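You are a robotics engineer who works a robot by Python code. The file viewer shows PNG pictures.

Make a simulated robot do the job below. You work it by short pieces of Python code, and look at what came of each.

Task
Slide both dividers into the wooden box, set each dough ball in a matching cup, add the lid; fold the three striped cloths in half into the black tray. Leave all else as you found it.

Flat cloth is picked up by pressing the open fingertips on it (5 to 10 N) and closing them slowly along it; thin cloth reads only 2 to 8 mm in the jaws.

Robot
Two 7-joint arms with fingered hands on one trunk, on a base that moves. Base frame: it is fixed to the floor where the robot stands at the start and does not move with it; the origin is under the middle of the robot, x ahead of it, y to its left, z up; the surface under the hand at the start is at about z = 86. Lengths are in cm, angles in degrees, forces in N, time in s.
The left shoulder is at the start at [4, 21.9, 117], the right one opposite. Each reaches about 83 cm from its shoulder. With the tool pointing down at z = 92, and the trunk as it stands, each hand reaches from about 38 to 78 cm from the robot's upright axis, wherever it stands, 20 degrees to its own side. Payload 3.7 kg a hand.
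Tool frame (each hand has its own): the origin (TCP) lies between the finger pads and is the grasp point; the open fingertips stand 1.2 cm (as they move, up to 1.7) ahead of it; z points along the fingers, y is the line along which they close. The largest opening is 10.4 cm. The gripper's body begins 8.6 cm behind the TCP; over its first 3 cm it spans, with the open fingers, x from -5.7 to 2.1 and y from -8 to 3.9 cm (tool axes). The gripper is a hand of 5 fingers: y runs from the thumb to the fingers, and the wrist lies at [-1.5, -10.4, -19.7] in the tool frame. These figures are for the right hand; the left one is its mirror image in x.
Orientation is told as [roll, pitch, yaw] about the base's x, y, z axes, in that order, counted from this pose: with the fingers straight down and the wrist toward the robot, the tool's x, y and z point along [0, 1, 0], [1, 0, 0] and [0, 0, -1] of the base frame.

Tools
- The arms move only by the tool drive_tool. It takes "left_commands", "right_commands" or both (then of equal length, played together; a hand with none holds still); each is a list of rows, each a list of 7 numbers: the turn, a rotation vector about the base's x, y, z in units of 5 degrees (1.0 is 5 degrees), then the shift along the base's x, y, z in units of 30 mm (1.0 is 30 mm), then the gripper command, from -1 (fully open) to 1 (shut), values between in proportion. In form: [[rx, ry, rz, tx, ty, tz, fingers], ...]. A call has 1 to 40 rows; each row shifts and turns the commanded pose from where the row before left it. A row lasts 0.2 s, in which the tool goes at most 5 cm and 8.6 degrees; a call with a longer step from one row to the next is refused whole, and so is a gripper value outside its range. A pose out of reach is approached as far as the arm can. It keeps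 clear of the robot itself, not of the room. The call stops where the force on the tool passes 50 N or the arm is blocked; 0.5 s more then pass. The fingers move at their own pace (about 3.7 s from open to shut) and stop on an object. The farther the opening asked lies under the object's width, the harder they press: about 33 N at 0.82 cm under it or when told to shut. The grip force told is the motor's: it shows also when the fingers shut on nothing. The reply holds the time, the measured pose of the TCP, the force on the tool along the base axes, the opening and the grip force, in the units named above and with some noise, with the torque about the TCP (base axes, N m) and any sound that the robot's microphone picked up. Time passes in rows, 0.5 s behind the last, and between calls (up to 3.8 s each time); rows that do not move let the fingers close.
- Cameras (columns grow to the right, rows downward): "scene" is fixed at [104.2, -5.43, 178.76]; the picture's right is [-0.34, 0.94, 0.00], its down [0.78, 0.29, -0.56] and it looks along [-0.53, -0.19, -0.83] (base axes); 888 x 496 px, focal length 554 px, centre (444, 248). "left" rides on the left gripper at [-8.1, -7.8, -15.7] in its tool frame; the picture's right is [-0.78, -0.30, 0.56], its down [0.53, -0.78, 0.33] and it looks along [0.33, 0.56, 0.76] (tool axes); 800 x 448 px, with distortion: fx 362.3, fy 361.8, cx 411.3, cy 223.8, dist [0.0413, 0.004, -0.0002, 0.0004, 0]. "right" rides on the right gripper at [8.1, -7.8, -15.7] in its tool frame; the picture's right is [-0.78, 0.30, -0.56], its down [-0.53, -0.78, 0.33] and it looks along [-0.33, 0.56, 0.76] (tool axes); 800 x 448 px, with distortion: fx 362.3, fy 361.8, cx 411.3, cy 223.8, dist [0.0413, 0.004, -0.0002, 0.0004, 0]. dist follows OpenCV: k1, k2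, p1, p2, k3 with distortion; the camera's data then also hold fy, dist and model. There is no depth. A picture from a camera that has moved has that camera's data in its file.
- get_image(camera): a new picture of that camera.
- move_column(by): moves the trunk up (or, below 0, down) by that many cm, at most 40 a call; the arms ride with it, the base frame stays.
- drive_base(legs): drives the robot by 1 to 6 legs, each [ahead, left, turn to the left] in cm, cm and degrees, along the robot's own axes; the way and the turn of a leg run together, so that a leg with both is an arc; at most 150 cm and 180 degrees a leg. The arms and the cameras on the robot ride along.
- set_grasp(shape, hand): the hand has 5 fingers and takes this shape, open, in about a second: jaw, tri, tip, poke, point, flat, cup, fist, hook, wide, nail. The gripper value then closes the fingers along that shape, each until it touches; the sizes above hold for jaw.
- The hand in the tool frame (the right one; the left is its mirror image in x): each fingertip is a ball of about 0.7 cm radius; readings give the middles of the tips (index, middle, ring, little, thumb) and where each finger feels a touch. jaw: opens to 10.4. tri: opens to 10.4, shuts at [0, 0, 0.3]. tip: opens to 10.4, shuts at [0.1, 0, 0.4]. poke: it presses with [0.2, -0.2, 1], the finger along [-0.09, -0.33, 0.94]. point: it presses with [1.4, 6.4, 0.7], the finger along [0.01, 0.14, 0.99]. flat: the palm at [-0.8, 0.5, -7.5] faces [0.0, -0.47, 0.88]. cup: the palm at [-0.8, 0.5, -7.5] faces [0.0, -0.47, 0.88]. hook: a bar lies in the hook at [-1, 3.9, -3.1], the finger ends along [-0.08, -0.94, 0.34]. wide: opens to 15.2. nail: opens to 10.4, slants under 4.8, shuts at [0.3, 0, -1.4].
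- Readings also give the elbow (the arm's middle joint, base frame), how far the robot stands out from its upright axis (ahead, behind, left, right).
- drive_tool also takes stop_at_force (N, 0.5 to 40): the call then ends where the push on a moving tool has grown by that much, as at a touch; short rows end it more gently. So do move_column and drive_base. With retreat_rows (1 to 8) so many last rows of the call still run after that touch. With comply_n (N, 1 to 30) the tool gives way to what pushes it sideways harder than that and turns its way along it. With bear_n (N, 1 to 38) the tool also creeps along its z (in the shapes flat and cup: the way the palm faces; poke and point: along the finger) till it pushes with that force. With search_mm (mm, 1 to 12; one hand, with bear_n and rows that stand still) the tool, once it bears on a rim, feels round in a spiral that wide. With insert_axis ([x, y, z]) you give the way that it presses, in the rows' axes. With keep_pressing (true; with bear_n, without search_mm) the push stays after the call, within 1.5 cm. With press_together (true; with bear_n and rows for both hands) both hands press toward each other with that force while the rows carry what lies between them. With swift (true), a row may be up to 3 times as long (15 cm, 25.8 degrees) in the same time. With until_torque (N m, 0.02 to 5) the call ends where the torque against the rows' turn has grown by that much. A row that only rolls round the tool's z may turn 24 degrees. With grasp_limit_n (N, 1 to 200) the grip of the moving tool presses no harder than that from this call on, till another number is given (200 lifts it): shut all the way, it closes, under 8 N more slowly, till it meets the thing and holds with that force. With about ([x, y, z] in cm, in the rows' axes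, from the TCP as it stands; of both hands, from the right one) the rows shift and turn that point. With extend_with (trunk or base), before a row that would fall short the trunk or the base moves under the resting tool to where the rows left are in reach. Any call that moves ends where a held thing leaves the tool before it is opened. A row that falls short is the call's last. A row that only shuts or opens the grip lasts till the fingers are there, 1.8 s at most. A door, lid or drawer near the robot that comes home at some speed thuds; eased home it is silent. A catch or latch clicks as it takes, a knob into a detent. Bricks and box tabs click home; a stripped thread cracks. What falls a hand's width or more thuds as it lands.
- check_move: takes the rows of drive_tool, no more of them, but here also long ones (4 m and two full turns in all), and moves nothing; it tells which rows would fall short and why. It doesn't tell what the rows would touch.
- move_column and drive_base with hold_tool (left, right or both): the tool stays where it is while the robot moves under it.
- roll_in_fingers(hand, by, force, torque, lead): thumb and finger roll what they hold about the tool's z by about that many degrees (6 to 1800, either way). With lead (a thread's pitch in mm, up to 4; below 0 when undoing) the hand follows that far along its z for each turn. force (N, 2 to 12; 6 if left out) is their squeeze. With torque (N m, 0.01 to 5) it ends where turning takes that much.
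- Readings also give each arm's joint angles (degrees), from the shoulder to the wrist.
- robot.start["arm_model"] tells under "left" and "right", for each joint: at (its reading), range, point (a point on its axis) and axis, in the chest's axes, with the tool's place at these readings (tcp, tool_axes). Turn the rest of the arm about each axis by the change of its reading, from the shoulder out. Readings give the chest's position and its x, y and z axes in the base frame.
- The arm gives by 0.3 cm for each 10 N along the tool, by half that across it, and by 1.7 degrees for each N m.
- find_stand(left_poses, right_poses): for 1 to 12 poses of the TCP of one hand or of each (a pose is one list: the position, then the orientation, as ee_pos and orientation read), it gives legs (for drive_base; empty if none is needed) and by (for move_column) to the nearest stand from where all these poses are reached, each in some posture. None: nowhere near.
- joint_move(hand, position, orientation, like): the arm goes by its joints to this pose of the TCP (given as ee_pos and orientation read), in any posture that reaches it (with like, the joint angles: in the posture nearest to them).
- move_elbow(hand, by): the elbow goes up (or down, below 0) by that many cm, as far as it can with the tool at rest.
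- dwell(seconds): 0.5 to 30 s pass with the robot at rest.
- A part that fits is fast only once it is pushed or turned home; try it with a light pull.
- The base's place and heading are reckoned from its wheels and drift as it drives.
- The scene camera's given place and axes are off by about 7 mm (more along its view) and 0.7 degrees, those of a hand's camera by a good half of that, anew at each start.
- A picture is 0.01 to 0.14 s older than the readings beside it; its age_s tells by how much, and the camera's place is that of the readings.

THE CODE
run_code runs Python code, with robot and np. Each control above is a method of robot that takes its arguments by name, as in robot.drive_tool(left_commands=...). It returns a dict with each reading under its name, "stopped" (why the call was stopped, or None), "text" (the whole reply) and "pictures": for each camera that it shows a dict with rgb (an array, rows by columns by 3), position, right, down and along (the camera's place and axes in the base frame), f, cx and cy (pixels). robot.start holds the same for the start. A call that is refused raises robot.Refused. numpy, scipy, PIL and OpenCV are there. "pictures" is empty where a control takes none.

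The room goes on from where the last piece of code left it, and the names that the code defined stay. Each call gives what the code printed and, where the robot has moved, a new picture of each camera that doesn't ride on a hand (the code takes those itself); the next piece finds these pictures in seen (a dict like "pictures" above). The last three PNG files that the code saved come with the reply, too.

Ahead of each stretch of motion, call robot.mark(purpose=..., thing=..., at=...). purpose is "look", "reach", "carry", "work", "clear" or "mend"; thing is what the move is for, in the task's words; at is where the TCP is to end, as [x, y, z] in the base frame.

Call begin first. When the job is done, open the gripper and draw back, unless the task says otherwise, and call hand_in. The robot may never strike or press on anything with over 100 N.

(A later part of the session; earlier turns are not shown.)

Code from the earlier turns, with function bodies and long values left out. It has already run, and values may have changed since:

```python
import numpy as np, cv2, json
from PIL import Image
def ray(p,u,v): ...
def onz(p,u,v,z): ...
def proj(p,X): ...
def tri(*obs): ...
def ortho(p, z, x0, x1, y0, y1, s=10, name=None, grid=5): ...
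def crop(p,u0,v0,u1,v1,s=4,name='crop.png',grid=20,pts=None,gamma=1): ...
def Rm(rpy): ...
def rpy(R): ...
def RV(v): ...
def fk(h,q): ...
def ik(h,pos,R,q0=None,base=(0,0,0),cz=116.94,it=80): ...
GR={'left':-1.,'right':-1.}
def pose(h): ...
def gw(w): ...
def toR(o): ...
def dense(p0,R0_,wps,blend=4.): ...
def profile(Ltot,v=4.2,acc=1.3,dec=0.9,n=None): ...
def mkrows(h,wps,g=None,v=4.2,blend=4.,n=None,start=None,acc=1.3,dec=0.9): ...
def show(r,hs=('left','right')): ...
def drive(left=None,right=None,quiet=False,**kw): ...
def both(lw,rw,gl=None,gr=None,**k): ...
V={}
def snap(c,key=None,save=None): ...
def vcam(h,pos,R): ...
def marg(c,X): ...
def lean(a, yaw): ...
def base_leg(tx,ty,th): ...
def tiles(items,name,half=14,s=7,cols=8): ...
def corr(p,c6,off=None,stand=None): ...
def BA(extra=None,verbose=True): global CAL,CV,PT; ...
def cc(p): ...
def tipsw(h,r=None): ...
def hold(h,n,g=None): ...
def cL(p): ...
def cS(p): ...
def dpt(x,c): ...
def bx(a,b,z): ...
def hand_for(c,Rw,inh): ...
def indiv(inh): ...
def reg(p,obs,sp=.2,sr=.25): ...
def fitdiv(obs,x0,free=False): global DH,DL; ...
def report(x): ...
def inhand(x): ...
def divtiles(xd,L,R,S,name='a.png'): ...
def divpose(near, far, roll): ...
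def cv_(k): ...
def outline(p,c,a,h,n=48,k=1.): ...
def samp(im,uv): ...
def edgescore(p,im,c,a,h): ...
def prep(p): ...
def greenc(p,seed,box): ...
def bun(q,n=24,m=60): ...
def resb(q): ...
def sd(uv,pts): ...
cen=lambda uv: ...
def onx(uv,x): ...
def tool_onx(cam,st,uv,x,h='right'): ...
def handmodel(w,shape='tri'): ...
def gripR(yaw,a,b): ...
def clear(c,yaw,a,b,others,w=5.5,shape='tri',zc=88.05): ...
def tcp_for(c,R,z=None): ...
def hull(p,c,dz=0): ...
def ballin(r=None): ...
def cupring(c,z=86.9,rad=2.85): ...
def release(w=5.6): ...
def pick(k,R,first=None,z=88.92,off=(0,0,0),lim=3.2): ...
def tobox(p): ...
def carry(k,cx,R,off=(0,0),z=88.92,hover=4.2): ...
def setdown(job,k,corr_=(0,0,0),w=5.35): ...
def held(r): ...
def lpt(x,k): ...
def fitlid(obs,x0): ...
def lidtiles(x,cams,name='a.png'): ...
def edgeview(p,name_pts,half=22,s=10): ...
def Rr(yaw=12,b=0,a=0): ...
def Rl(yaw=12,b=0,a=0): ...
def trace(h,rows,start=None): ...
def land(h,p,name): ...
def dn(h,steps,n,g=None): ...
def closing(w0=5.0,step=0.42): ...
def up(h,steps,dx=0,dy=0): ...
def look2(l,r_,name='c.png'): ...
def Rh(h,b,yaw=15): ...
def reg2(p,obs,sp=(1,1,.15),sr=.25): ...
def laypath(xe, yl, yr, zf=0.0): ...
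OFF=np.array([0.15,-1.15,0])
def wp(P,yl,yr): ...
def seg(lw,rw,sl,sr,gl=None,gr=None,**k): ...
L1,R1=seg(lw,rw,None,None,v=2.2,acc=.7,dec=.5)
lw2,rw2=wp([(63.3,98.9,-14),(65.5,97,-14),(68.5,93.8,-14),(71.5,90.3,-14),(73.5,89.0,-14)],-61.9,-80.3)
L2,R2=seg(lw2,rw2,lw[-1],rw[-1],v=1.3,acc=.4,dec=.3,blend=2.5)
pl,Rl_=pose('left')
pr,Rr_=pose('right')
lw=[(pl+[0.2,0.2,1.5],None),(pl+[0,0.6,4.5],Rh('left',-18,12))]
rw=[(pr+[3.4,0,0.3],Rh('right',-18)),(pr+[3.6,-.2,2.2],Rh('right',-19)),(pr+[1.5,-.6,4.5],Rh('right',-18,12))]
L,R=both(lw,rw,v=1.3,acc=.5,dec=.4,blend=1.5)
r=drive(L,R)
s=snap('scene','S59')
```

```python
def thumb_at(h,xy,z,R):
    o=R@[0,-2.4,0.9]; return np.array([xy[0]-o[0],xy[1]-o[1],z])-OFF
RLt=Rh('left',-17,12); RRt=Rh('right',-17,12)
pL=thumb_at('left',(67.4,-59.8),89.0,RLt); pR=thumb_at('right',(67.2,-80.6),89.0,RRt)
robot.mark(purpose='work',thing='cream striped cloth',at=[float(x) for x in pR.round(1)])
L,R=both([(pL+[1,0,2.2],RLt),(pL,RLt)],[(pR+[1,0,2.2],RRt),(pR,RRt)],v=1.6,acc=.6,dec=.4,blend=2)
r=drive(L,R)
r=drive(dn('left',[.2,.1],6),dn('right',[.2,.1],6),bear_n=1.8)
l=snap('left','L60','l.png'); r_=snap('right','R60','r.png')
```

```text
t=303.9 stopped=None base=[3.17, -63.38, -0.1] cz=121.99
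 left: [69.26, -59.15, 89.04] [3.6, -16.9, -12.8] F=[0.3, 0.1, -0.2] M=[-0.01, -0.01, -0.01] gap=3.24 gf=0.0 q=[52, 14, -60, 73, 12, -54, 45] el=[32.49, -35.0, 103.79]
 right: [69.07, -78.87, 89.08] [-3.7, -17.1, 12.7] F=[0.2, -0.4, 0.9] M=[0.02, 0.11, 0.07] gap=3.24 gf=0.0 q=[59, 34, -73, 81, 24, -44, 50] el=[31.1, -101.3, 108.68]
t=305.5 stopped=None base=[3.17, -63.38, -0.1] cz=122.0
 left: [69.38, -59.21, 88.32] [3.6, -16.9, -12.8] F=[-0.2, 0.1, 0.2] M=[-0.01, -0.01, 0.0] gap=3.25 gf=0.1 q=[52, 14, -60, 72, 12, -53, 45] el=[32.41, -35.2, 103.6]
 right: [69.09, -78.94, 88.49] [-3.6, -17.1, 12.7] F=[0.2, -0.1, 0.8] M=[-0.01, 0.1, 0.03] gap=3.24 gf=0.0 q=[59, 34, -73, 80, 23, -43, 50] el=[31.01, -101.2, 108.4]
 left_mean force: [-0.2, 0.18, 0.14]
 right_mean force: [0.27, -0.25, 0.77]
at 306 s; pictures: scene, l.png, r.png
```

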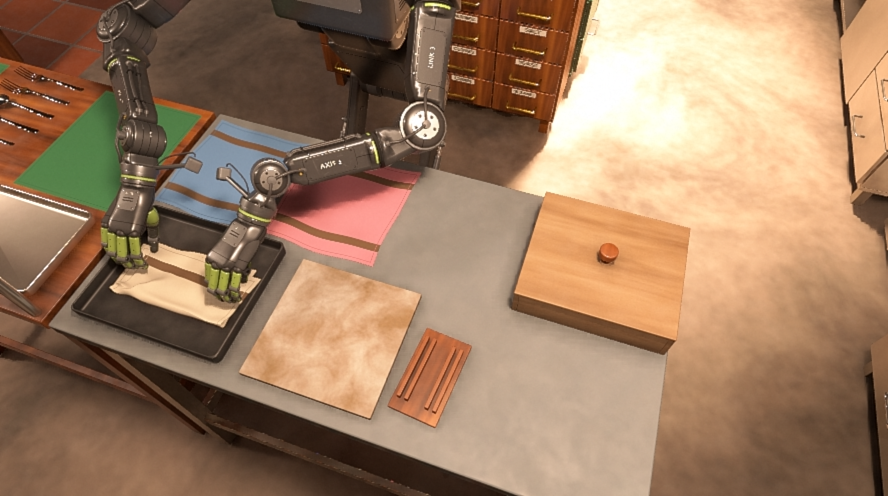

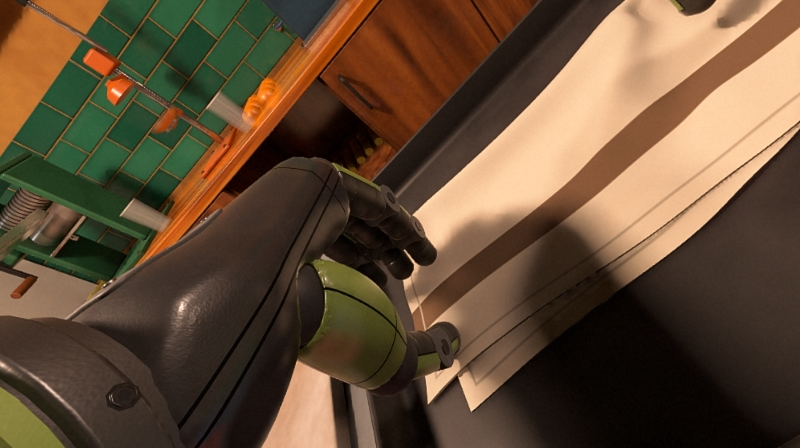

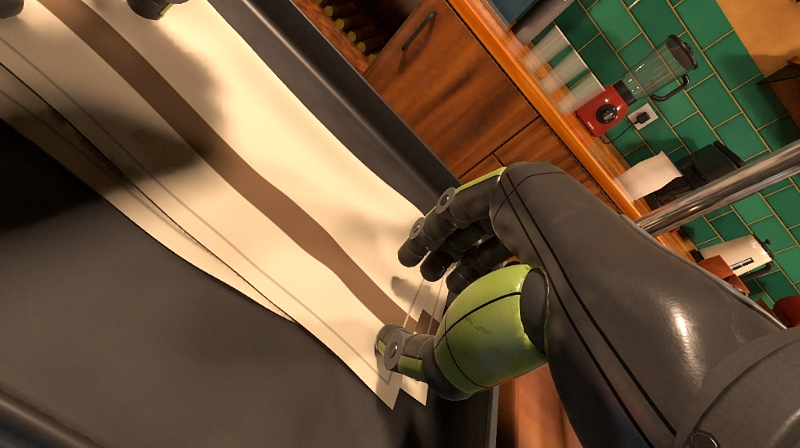

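```python
r=drive(dn('left',[.1],5),dn('right',[.2,.1],5),bear_n=2.0)
```

```text
t=306.8 stopped=None base=[3.17, -63.38, -0.1] cz=121.98
 left: [69.38, -59.22, 88.18] [3.6, -16.8, -12.8] F=[-0.5, 0.5, 2.5] M=[0.01, 0.05, 0.0] gap=3.31 gf=0.2 q=[52, 14, -60, 72, 12, -53, 45] el=[32.4, -35.31, 103.61]
 right: [69.07, -78.9, 88.33] [-3.7, -17.0, 12.7] F=[0.3, -0.6, 3.1] M=[-0.02, 0.16, 0.06] gap=3.12 gf=0.0 q=[59, 34, -73, 79, 23, -43, 50] el=[31.01, -101.1, 108.3]
 left_mean force: [-0.4, 0.24, 2.08]
 right_mean force: [-0.03, -0.52, 3.51]
at 307 s; pictures: scene
```

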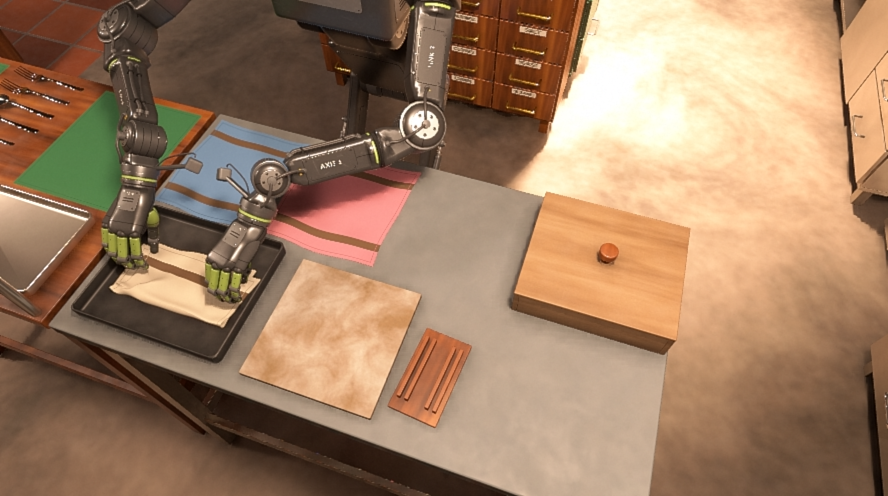

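```python
def slide(h,dx,dy,n,dz=0): return [[0,0,0,dx/n/3,dy/n/3,(dz/3 if i==0 else 0),GR[h]] for i in range(n)]
r=drive(slide('left',-.9,-1.05,4,.02),slide('right',.6,-1.0,4,.03),bear_n=1.4)
l=snap('left','L61','l.png'); r_=snap('right','R61','r.png')
def hc(p): return corr(cc(p),np.zeros(6),np.r_[OFF,0,0,0])|{'rgb':p['rgb']}
A=[ortho(hc(V[k]),86.2,60,80,-88,-54,20,None,5) for k in('L60','R60','L61','R61')]
Image.fromarray(np.vstack([np.hstack(A[:2]),np.hstack(A[2:])])).save('o.png')
```

```text
t=308.1 stopped=None base=[3.17, -63.38, -0.1] cz=121.98
 left: [68.55, -60.18, 88.22] [3.6, -16.8, -12.8] F=[0.6, 0.5, 3.8] M=[0.03, 0.12, -0.01] gap=3.16 gf=0.0 q=[51, 13, -60, 73, 10, -54, 46] el=[32.22, -35.59, 103.21]
 right: [69.64, -79.94, 88.41] [-3.5, -16.8, 12.4] F=[0.1, 0.0, 1.7] M=[0.02, 0.13, 0.05] gap=3.17 gf=0.0 q=[59, 34, -73, 78, 25, -42, 49] el=[31.0, -101.29, 108.61]
at 308 s; pictures: scene, l.png, r.png, o.png
```

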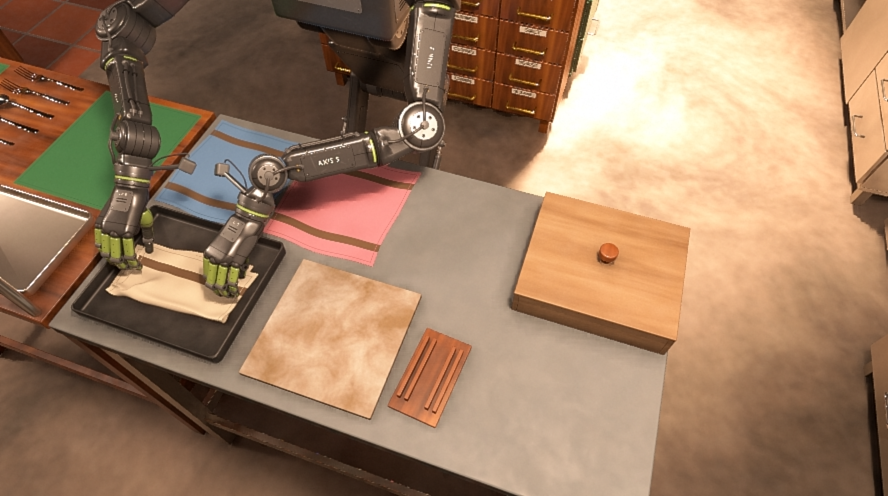

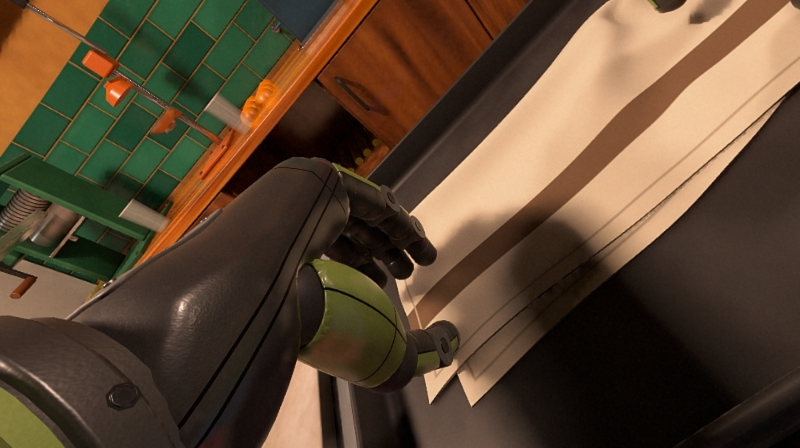

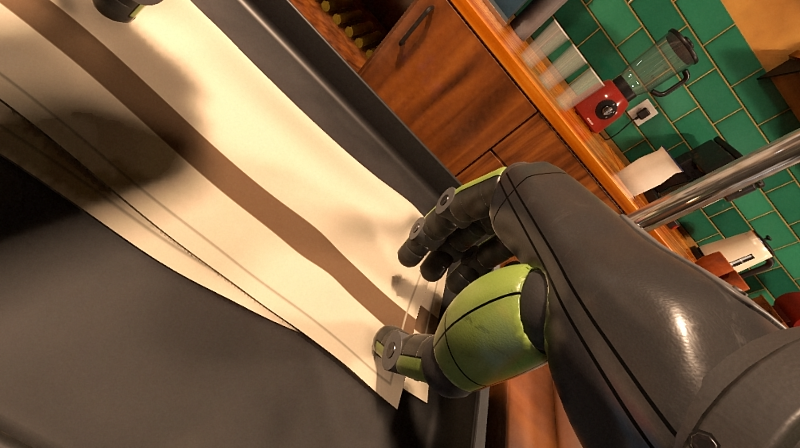

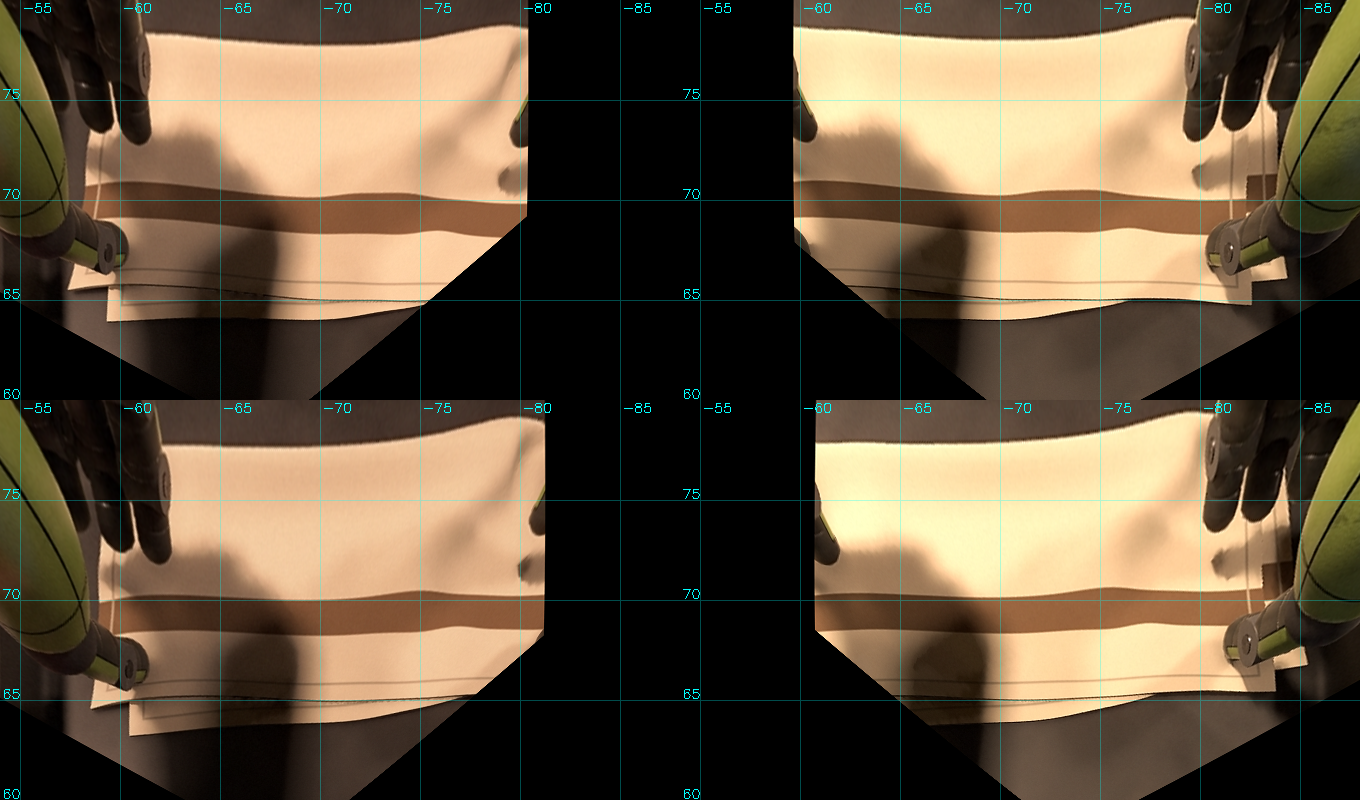

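```python
im=ortho(cS(V['S39']),85.65,26,58,-93,-35,24,'o.png',0)
from scipy.ndimage import gaussian_filter1d
def edges(im,x1,y1,s,y,xs):
    c=int((y1-y)*s); col=im[:,c-4:c+5].astype(float).mean(1); g=np.linalg.norm(gaussian_filter1d(col,2,axis=0,order=1),axis=1); out=[]
    for x in xs:
        r0=int((x1-x-1)*s); r1=int((x1-x+1)*s); out.append(round(x1-(r0+np.argmax(g[r0:r1])+.5)/s,2))
    return out
def yedges(im,x1,y1,s,x,ys):
    r=int((x1-x)*s); row=im[r-4:r+5].astype(float).mean(0); g=np.linalg.norm(gaussian_filter1d(row,2,axis=0,order=1),axis=1); out=[]
    for y in ys:
        c0=int((y1-y-.6)*s); c1=int((y1-y+.6)*s); out.append(round(y1-(c0+np.argmax(g[c0:c1])+.5)/s,2))
    return out
for y in(-40,-41,-43,-59,-61,-62.5,-66,-67,-69,-85,-87,-88.5):
    e=edges(im,58,-35,24,y,[29.3,33,35,50,52,55.3]); print(y,e,'mid',round((e[0]+e[5])/2,2),round(np.mean(e[1:5]),2))
for x in(31,36,39,42,45,48,54): print(x,yedges(im,58,-35,24,x,[-38.4,-63.6,-64.9,-89.9]))
ortho(cS(V['S39']),85.65,26,58,-93,-35,24,'o.png',5);
```

```text
-40 [np.float64(29.19), np.float64(32.73), np.float64(34.52), np.float64(50.02), np.float64(51.81), np.float64(55.19)] mid 42.19 42.27
-41 [np.float64(29.31), np.float64(32.9), np.float64(34.77), np.float64(50.06), np.float64(51.85), np.float64(55.19)] mid 42.25 42.4
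-43 [np.float64(29.52), np.float64(33.15), np.float64(34.94), np.float64(50.06), np.float64(51.85), np.float64(55.23)] mid 42.38 42.5
-59 [np.float64(29.35), np.float64(32.9), np.float64(34.69), np.float64(49.9), np.float64(51.69), np.float64(56.19)] mid 42.77 42.3
-61 [np.float64(29.15), np.float64(32.6), np.float64(34.4), np.float64(49.77), np.float64(51.65), np.float64(56.19)] mid 42.67 42.1
-62.5 [np.float64(28.94), np.float64(32.4), np.float64(34.23), np.float64(49.73), np.float64(51.65), np.float64(56.19)] mid 42.56 42.0
-66 [np.float64(29.56), np.float64(33.23), np.float64(35.02), np.float64(50.48), np.float64(52.31), np.float64(56.31)] mid 42.94 42.76
-67 [np.float64(29.81), np.float64(33.35), np.float64(35.23), np.float64(50.52), np.float64(52.31), np.float64(56.27)] mid 43.04 42.85
-69 [np.float64(30.1), np.float64(33.69), np.float64(35.44), np.float64(50.6), np.float64(52.35), np.float64(56.31)] mid 43.2 43.02
-85 [np.float64(29.9), np.float64(33.48), np.float64(35.23), np.float64(50.48), np.float64(52.23), np.float64(55.65)] mid 42.78 42.86
-87 [np.float64(29.73), np.float64(33.19), np.float64(34.94), np.float64(50.31), np.float64(52.15), np.float64(55.6)] mid 42.66 42.65
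-88.5 [np.float64(29.52), np.float64(32.98), np.float64(34.77), np.float64(50.31), np.float64(52.15), np.float64(55.65)] mid 42.58 42.55
31 [np.float64(-38.27), np.float64(-63.06), np.float64(-64.6), np.float64(-89.4)]
36 [np.float64(-38.4), np.float64(-63.23), np.float64(-64.81), np.float64(-89.48)]
39 [np.float64(-38.4), np.float64(-63.56), np.float64(-64.69), np.float64(-90.48)]
42 [np.float64(-38.48), np.float64(-63.85), np.float64(-64.81), np.float64(-90.48)]
45 [np.float64(-38.69), np.float64(-63.9), np.float64(-65.02), np.float64(-90.48)]
48 [np.float64(-38.77), np.float64(-63.73), np.float64(-65.23), np.float64(-90.48)]
54 [np.float64(-38.44), np.float64(-63.35), np.float64(-64.9), np.float64(-90.48)]
at 308 s; pictures: o.png
```

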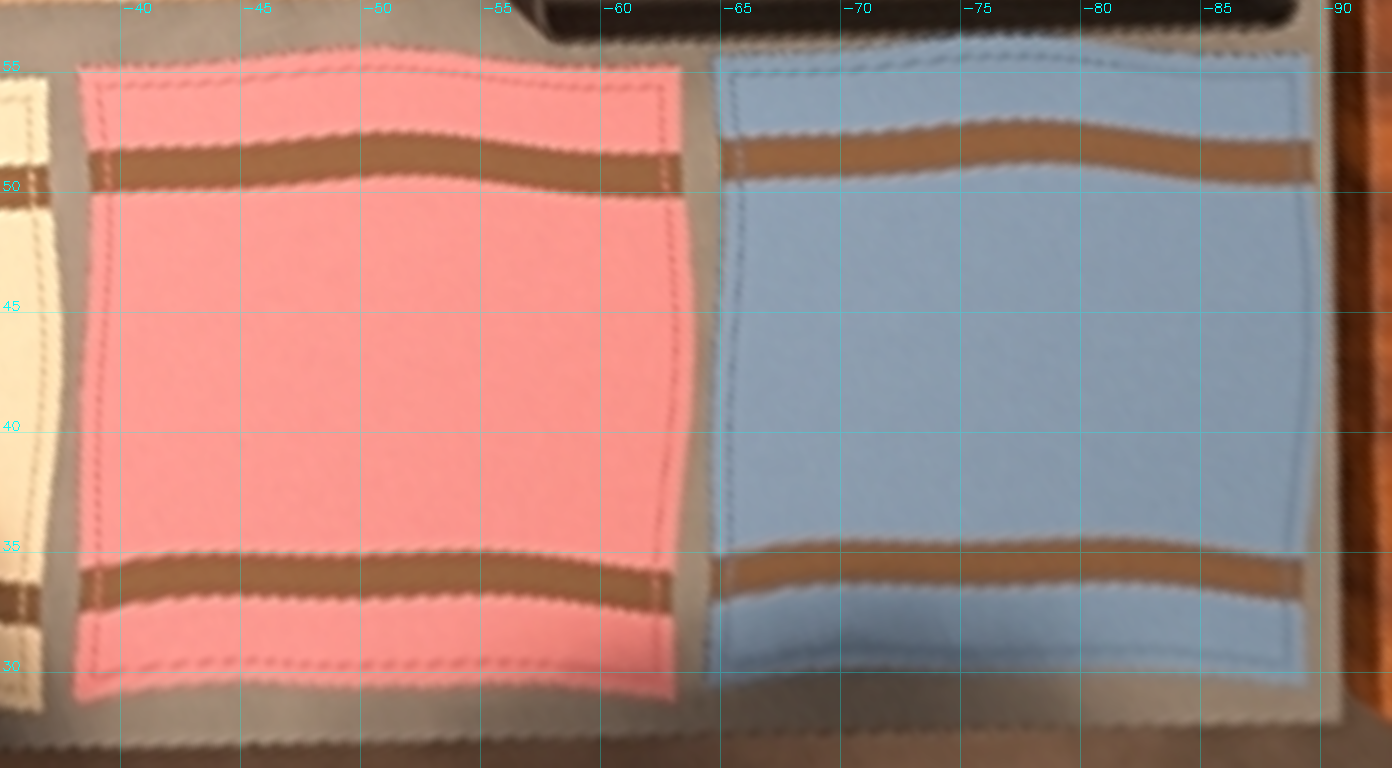

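```python
RLp=Rh('left',0,10); RRp=Rh('right',0.2,6)
pL=np.array([42.25,-40.9,88.5])-OFF; pR=np.array([42.1,-61.1,88.5])-OFF
pl,Rl_=pose('left'); pr,Rr_=pose('right')
lw=[(pl+[-.5,.3,5.5],Rh('left',-15,12)),(pL+[3,-2,6.5],Rh('left',-3,10)),(pL,RLp)]
rw=[(pr+[-.7,.1,5.3],Rh('right',-15,12)),(pR+[3,-2,6.5],Rh('right',-3,7)),(pR,RRp)]
g=lambda u: GR['left'] if u<0.08 else -1.0
L,R=both(lw,rw,gl=g,gr=g,v=3.6,blend=3.5)
print(len(L),robot.check_move(left_commands=L,right_commands=R)['text'])
def camdist(L,R):
    for (p,Ra),(q,Rb) in zip(trace('left',L),trace('right',R)):
        cl=p+Ra@[-8.1,-7.8,-15.7]; cr=q+Rb@[8.1,-7.8,-15.7]
        print(p.round(1),np.round(rpy(Ra)),q.round(1),np.round(rpy(Rb)),'cam',round(np.linalg.norm(cl-cr),1))
camdist(L,R)
```

```text
15 every row is in reach
left fingertips at the last pose, as now bent (base frame): [[44.3, -40.8, 87.9], [44.6, -39.2, 87.9], [45.0, -37.5, 88.3], [45.3, -36.0, 89.5], [39.9, -39.4, 88.0]]
right fingertips at the last pose, as now bent (base frame): [[44.1, -59.1, 88.1], [44.3, -60.8, 88.1], [44.5, -62.5, 88.5], [45.0, -63.9, 89.7], [39.4, -60.2, 88.2]]
[ 68.5 -60.1  89.1] [  4. -16. -13.] [ 69.5 -79.9  89.3] [ -3. -16.  12.] cam 7.4
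[ 68.3 -60.   91.3] [  3. -16. -13.] [ 69.2 -79.9  91.5] [ -3. -16.  12.] cam 7.4
[ 67.1 -59.1  93.5] [  3. -14. -12.] [ 67.8 -79.   93.6] [ -3. -14.  12.] cam 7.3
[ 64.5 -57.1  93.9] [  3. -13. -12.] [ 65.1 -77.   93.9] [ -3. -13.  11.] cam 7.1
[ 61.7 -54.9  94.1] [  2. -11. -12.] [ 62.2 -74.8  94.1] [ -2. -11.  11.] cam 7.0
[ 59.  -52.7  94.2] [  2. -10. -11.] [ 59.3 -72.7  94.2] [ -2. -10.  10.] cam 6.9
[ 56.2 -50.5  94.4] [  2.  -9. -11.] [ 56.5 -70.5  94.4] [-2. -9. 10.] cam 6.8
[ 53.4 -48.3  94.5] [  1.  -7. -11.] [ 53.6 -68.4  94.5] [-1. -7.  9.] cam 6.7
[ 50.6 -46.1  94.7] [  1.  -6. -11.] [ 50.7 -66.3  94.7] [-1. -6.  8.] cam 6.7
[ 47.9 -43.9  94.8] [  1.  -4. -10.] [ 47.9 -64.1  94.8] [-1. -4.  8.] cam 6.6
[ 45.4 -42.1  94.2] [  1.  -3. -10.] [ 45.3 -62.3  94.2] [-0. -3.  7.] cam 6.5
[ 43.8 -40.9  92.2] [  0.  -2. -10.] [ 43.7 -61.1  92.2] [-0. -2.  7.] cam 6.4
[ 42.9 -40.3  90.2] [  0.  -1. -10.] [ 42.7 -60.5  90.2] [-0. -1.  6.] cam 6.4
[ 42.3 -39.9  89. ] [  0.  -0. -10.] [ 42.2 -60.1  89. ] [-0. -0.  6.] cam 6.4
[ 42.1 -39.8  88.5] [  0.   0. -10.] [ 42.  -60.   88.5] [0. 0. 6.] cam 6.3
at 308 s; pictures: scene
```

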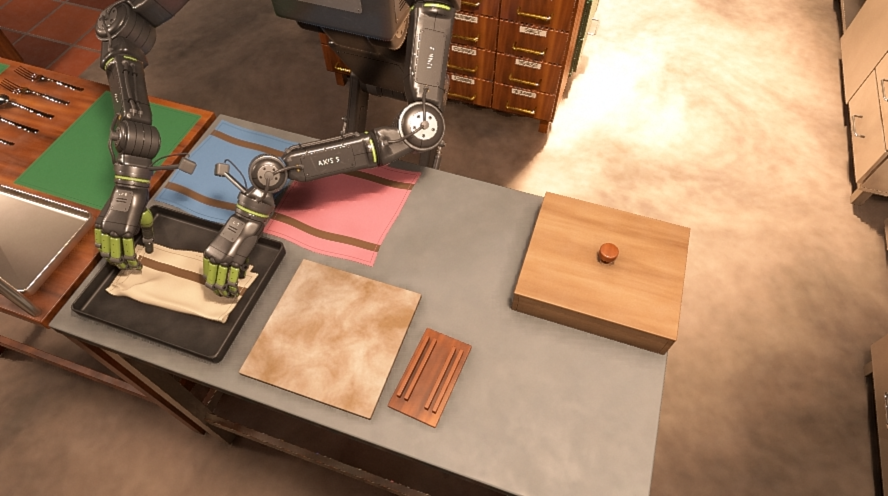

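```python
robot.mark(purpose='reach',thing='pink striped cloth',at=[float(x) for x in pR.round(1)])
r=drive(L,R)
l=snap('left','L62'); r_=snap('right','R62')
def land(h,p):
    c=cc(p); T=tipsw(h)[[0,1,4]].copy(); T[:,2]=85.65
    tc=pose(h)[0].copy(); tc[2]=85.65
    x0,x1=25,60; y0,y1=np.round(tc[1])-17,np.round(tc[1])+17; s=20
    im0=ortho(c,85.65,x0,x1,y0,y1,s,None,0); sg=-1 if h=='left' else 1
    for d in (4,6,8):
        e=edges(im0,x1,y1,s,tc[1]+sg*d,[33,35,50,52]); print(h,round(tc[1]+sg*d,1),np.round(e,2),'mid',round(np.mean(e),2))
    im=ortho(c,85.65,x0,x1,y0,y1,s,None,5)
    for X in list(T)+[tc]: cv2.circle(im,(int((y1-X[1])*s),int((x1-X[0])*s)),int(.7*s),(0,0,255),1)
    return im
Image.fromarray(np.hstack([land('left',l),land('right',r_)])).save('o.png')
s=snap('scene','S62'); ortho(cS(s),86.1,55,87,-90,-52,20,'o2.png',5);
```

```text
t=312.2 stopped=None base=[3.17, -63.38, -0.1] cz=121.89
 left: [42.16, -39.81, 88.39] [-0.2, -0.3, -9.8] F=[0.0, -0.1, 0.0] M=[0.01, 0.01, 0.02] gap=9.88 gf=0.0 q=[23, 65, -46, 132, 30, -66, 53] el=[14.3, -13.09, 108.88]
 right: [41.96, -59.88, 88.52] [0.0, 0.0, 6.3] F=[0.2, -0.2, 0.4] M=[0.03, 0.05, 0.04] gap=9.87 gf=0.0 q=[53, 16, -83, 116, 19, -98, 82] el=[32.29, -91.62, 103.49]
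left -43.8 [32.22 34.92 50.02 51.82] mid 42.24
left -45.8 [33.08 34.88 50.12 51.98] mid 42.52
left -47.8 [32.98 34.83 50.28 52.18] mid 42.57
right -55.9 [32.42 34.72 49.88 51.62] mid 42.16
right -53.9 [32.98 34.83 50.18 51.92] mid 42.48
right -51.9 [32.92 34.83 50.32 52.12] mid 42.55
at 312 s; pictures: scene, o.png, o2.png
```

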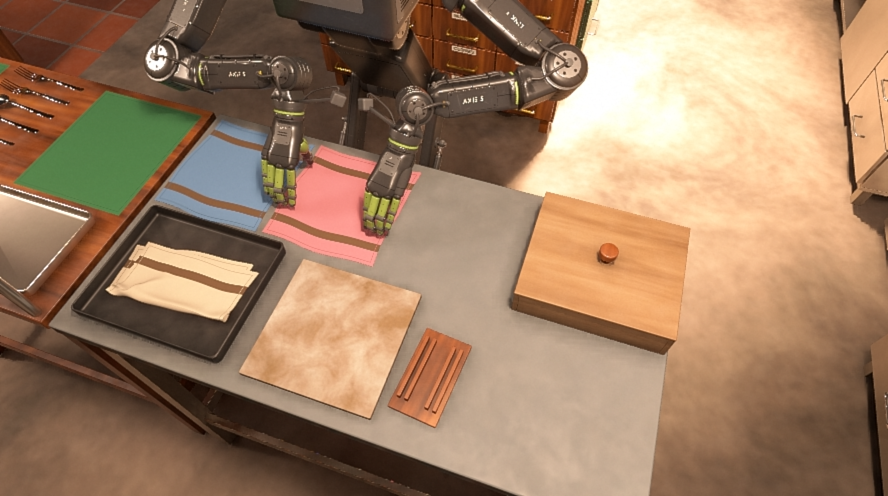

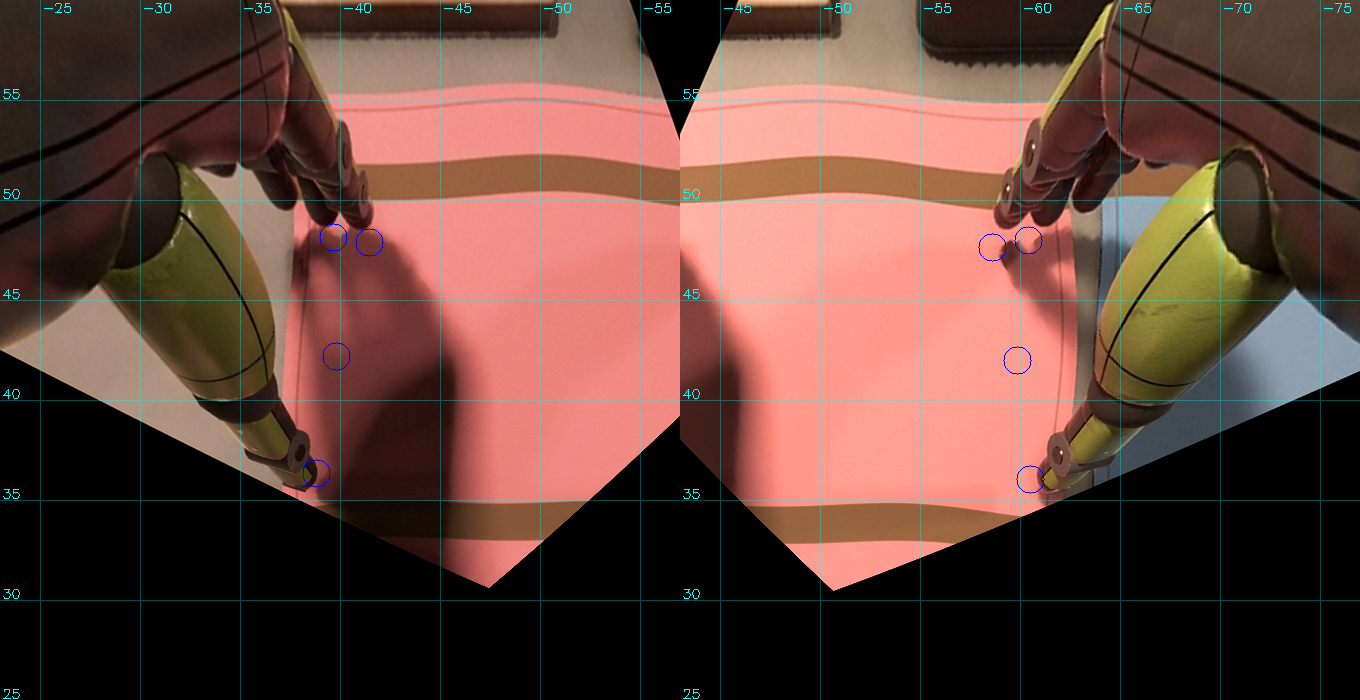

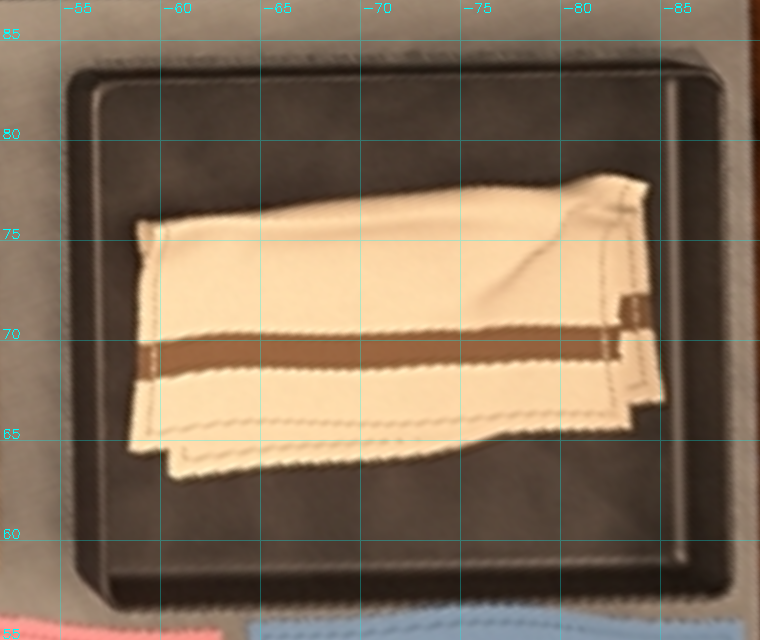

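```python
L=dn('left',[.5,.35],7); R=dn('right',[.55,.35],7)
L[0][3]=0.12/3
r=drive(L,R,bear_n=7,grasp_limit_n=7.5)
print(r['left_fingertips'],r['right_fingertips'])
```

```text
t=313.8 stopped=None base=[3.17, -63.38, -0.1] cz=121.9
 left: [42.29, -39.9, 86.99] [-0.1, -0.8, -9.8] F=[-0.9, -0.3, 6.6] M=[0.01, -0.12, 0.05] gap=9.85 gf=0.0 q=[22, 64, -47, 130, 27, -64, 53] el=[14.1, -13.4, 108.21]
 right: [41.94, -59.92, 86.97] [0.0, -0.7, 6.3] F=[-0.7, -0.3, 7.4] M=[-0.03, -0.13, 0.02] gap=9.83 gf=0.1 q=[52, 16, -84, 115, 16, -96, 82] el=[31.69, -91.79, 102.8]
 left_mean force: [-0.97, 0.05, 6.61]
 right_mean force: [-0.58, -0.25, 5.87]
[[-0.65, 5.93, 0.3], [1.13, 5.88, 0.45], [2.78, 6.06, 0.04], [4.16, 5.44, -1.74], [0.09, -5.98, 0.2]] [[0.64, 5.76, 0.28], [-1.21, 5.9, 0.38], [-2.82, 5.98, -0.02], [-4.22, 5.65, -1.89], [0.05, -5.94, 0.17]]
at 314 s; pictures: scene
```

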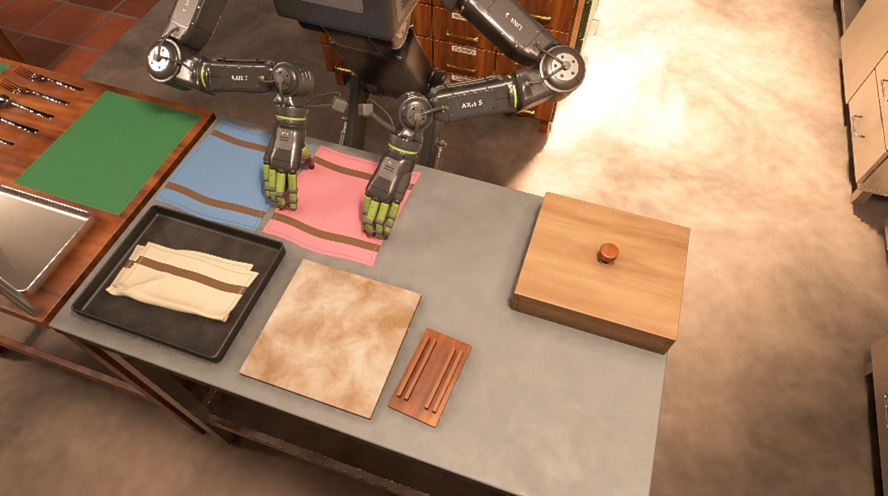

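```python
r=drive(hold('left',12,1.0),hold('right',12,1.0),bear_n=6,grasp_limit_n=7.5)
print(r['left_fingertips'],r['right_fingertips'])
l=snap('left','L63'); r_=snap('right','R63'); look2(l,r_)
s=snap('scene','S63'); ortho(cS(s),85.65,24,60,-70,-32,20,'o.png',5);
```

```text
t=319.7 stopped=None base=[3.17, -63.38, -0.1] cz=121.89
 left: [42.26, -39.8, 87.17] [0.0, -0.1, -9.9] F=[0.0, 0.1, 4.6] M=[-0.06, 0.06, -0.07] gap=4.6 gf=7.4 q=[22, 64, -47, 130, 29, -65, 52] el=[14.3, -13.41, 108.19]
 right: [41.9, -59.81, 87.11] [0.2, -0.2, 6.4] F=[-0.7, 0.8, 7.0] M=[0.01, 0.05, 0.05] gap=1.9 gf=7.6 q=[52, 16, -84, 115, 17, -96, 82] el=[31.69, -91.71, 102.8]
 left_mean force: [-1.38, 0.09, 6.26]
 right_mean force: [-0.95, 0.07, 5.91]
[[-0.66, 1.04, 0.29], [1.1, 3.99, 0.36], [2.77, 2.34, -0.03], [4.29, 2.54, -1.19], [0.08, -3.46, 0.33]] [[0.48, 0.02, 0.27], [-0.96, 2.59, 0.33], [-2.69, 0.96, 0.0], [-4.31, 1.18, -1.2], [0.01, -1.74, 0.19]]
at 321 s; pictures: scene, c.png, o.png
```

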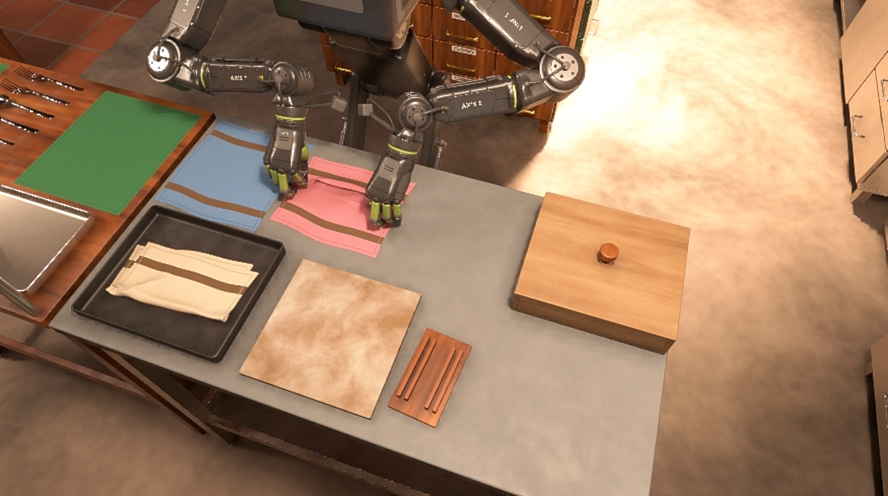

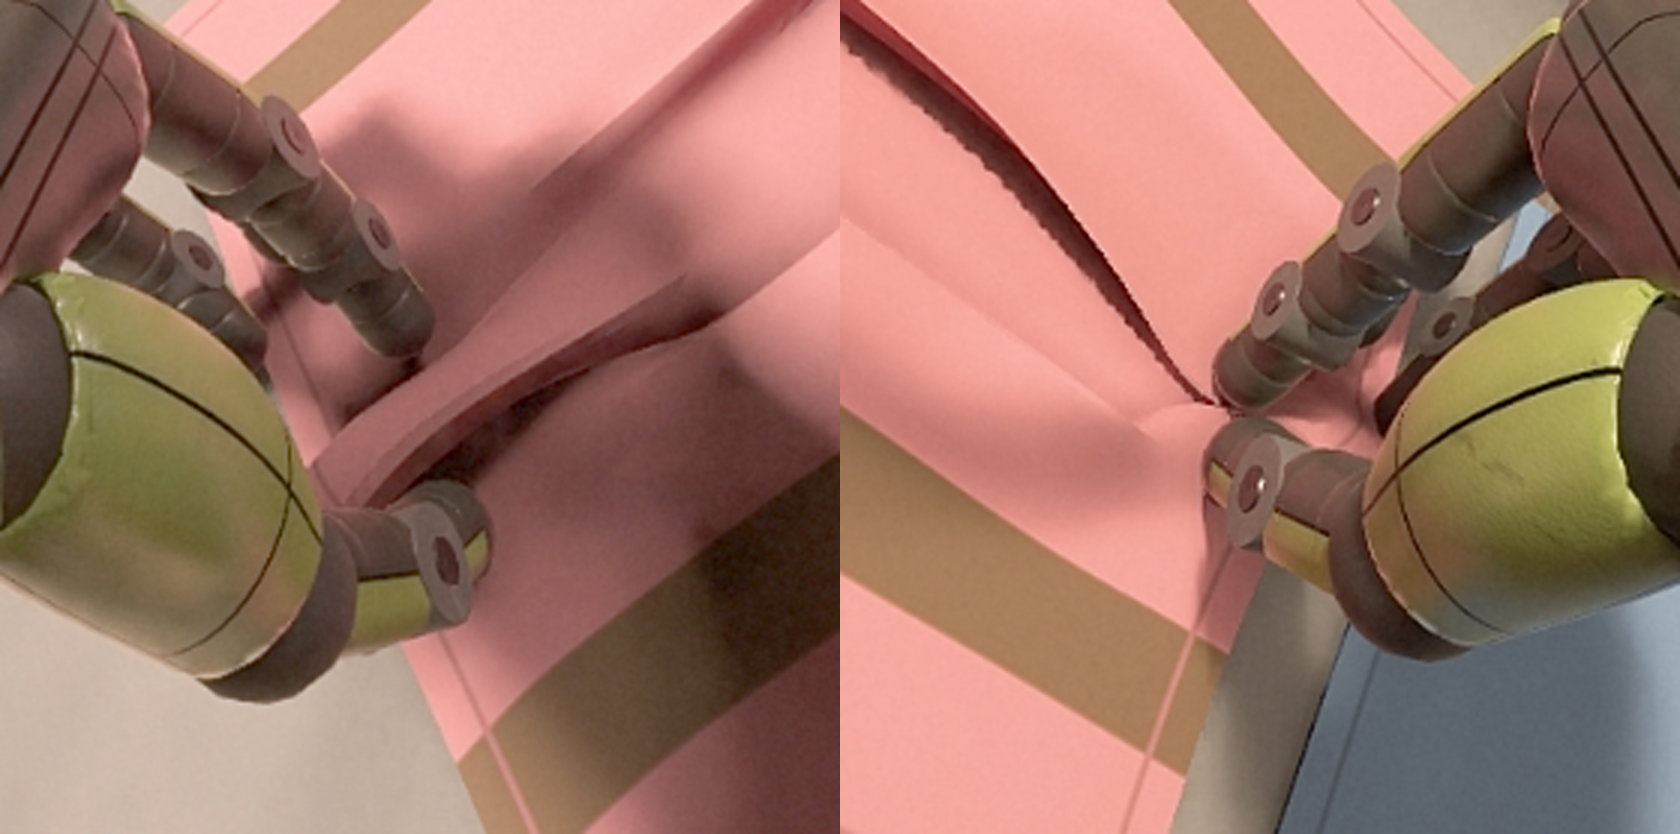

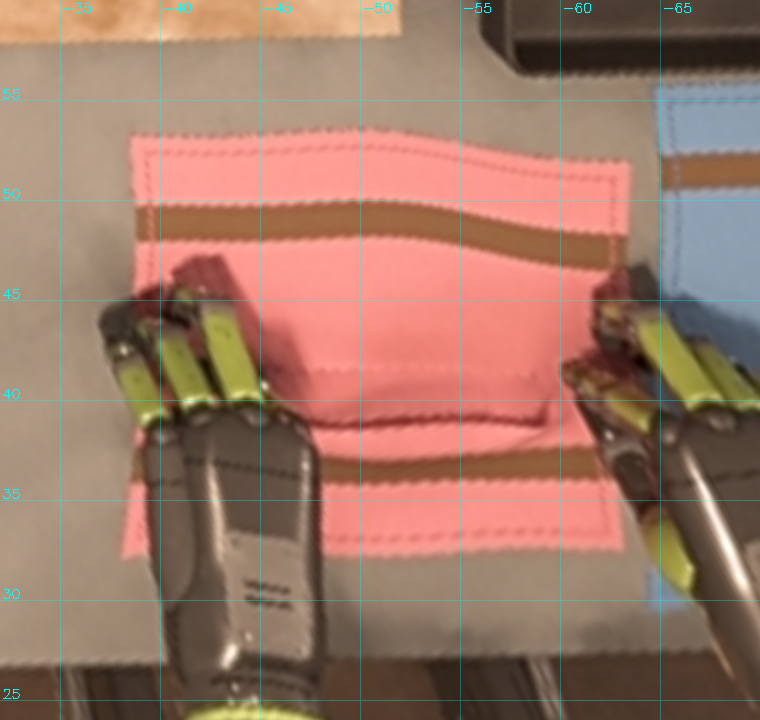

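```python
Image.fromarray(l['rgb']).save('l.png'); Image.fromarray(r_['rgb']).save('r.png')
a=crop(l,560,0,800,150,4,'c2.png',0,gamma=.8); b=crop(r_,0,0,240,150,4,'c2.png',0,gamma=.6)
c=crop(r_,340,220,500,370,6,'c2.png',0,gamma=.6); d=crop(s,250,150,410,300,6,'c2.png',0)
Image.fromarray(np.vstack([np.hstack([a,b]),np.hstack([c,d])])).save('c2.png')
```

```text
at 321 s; pictures: l.png, r.png, c2.png
```

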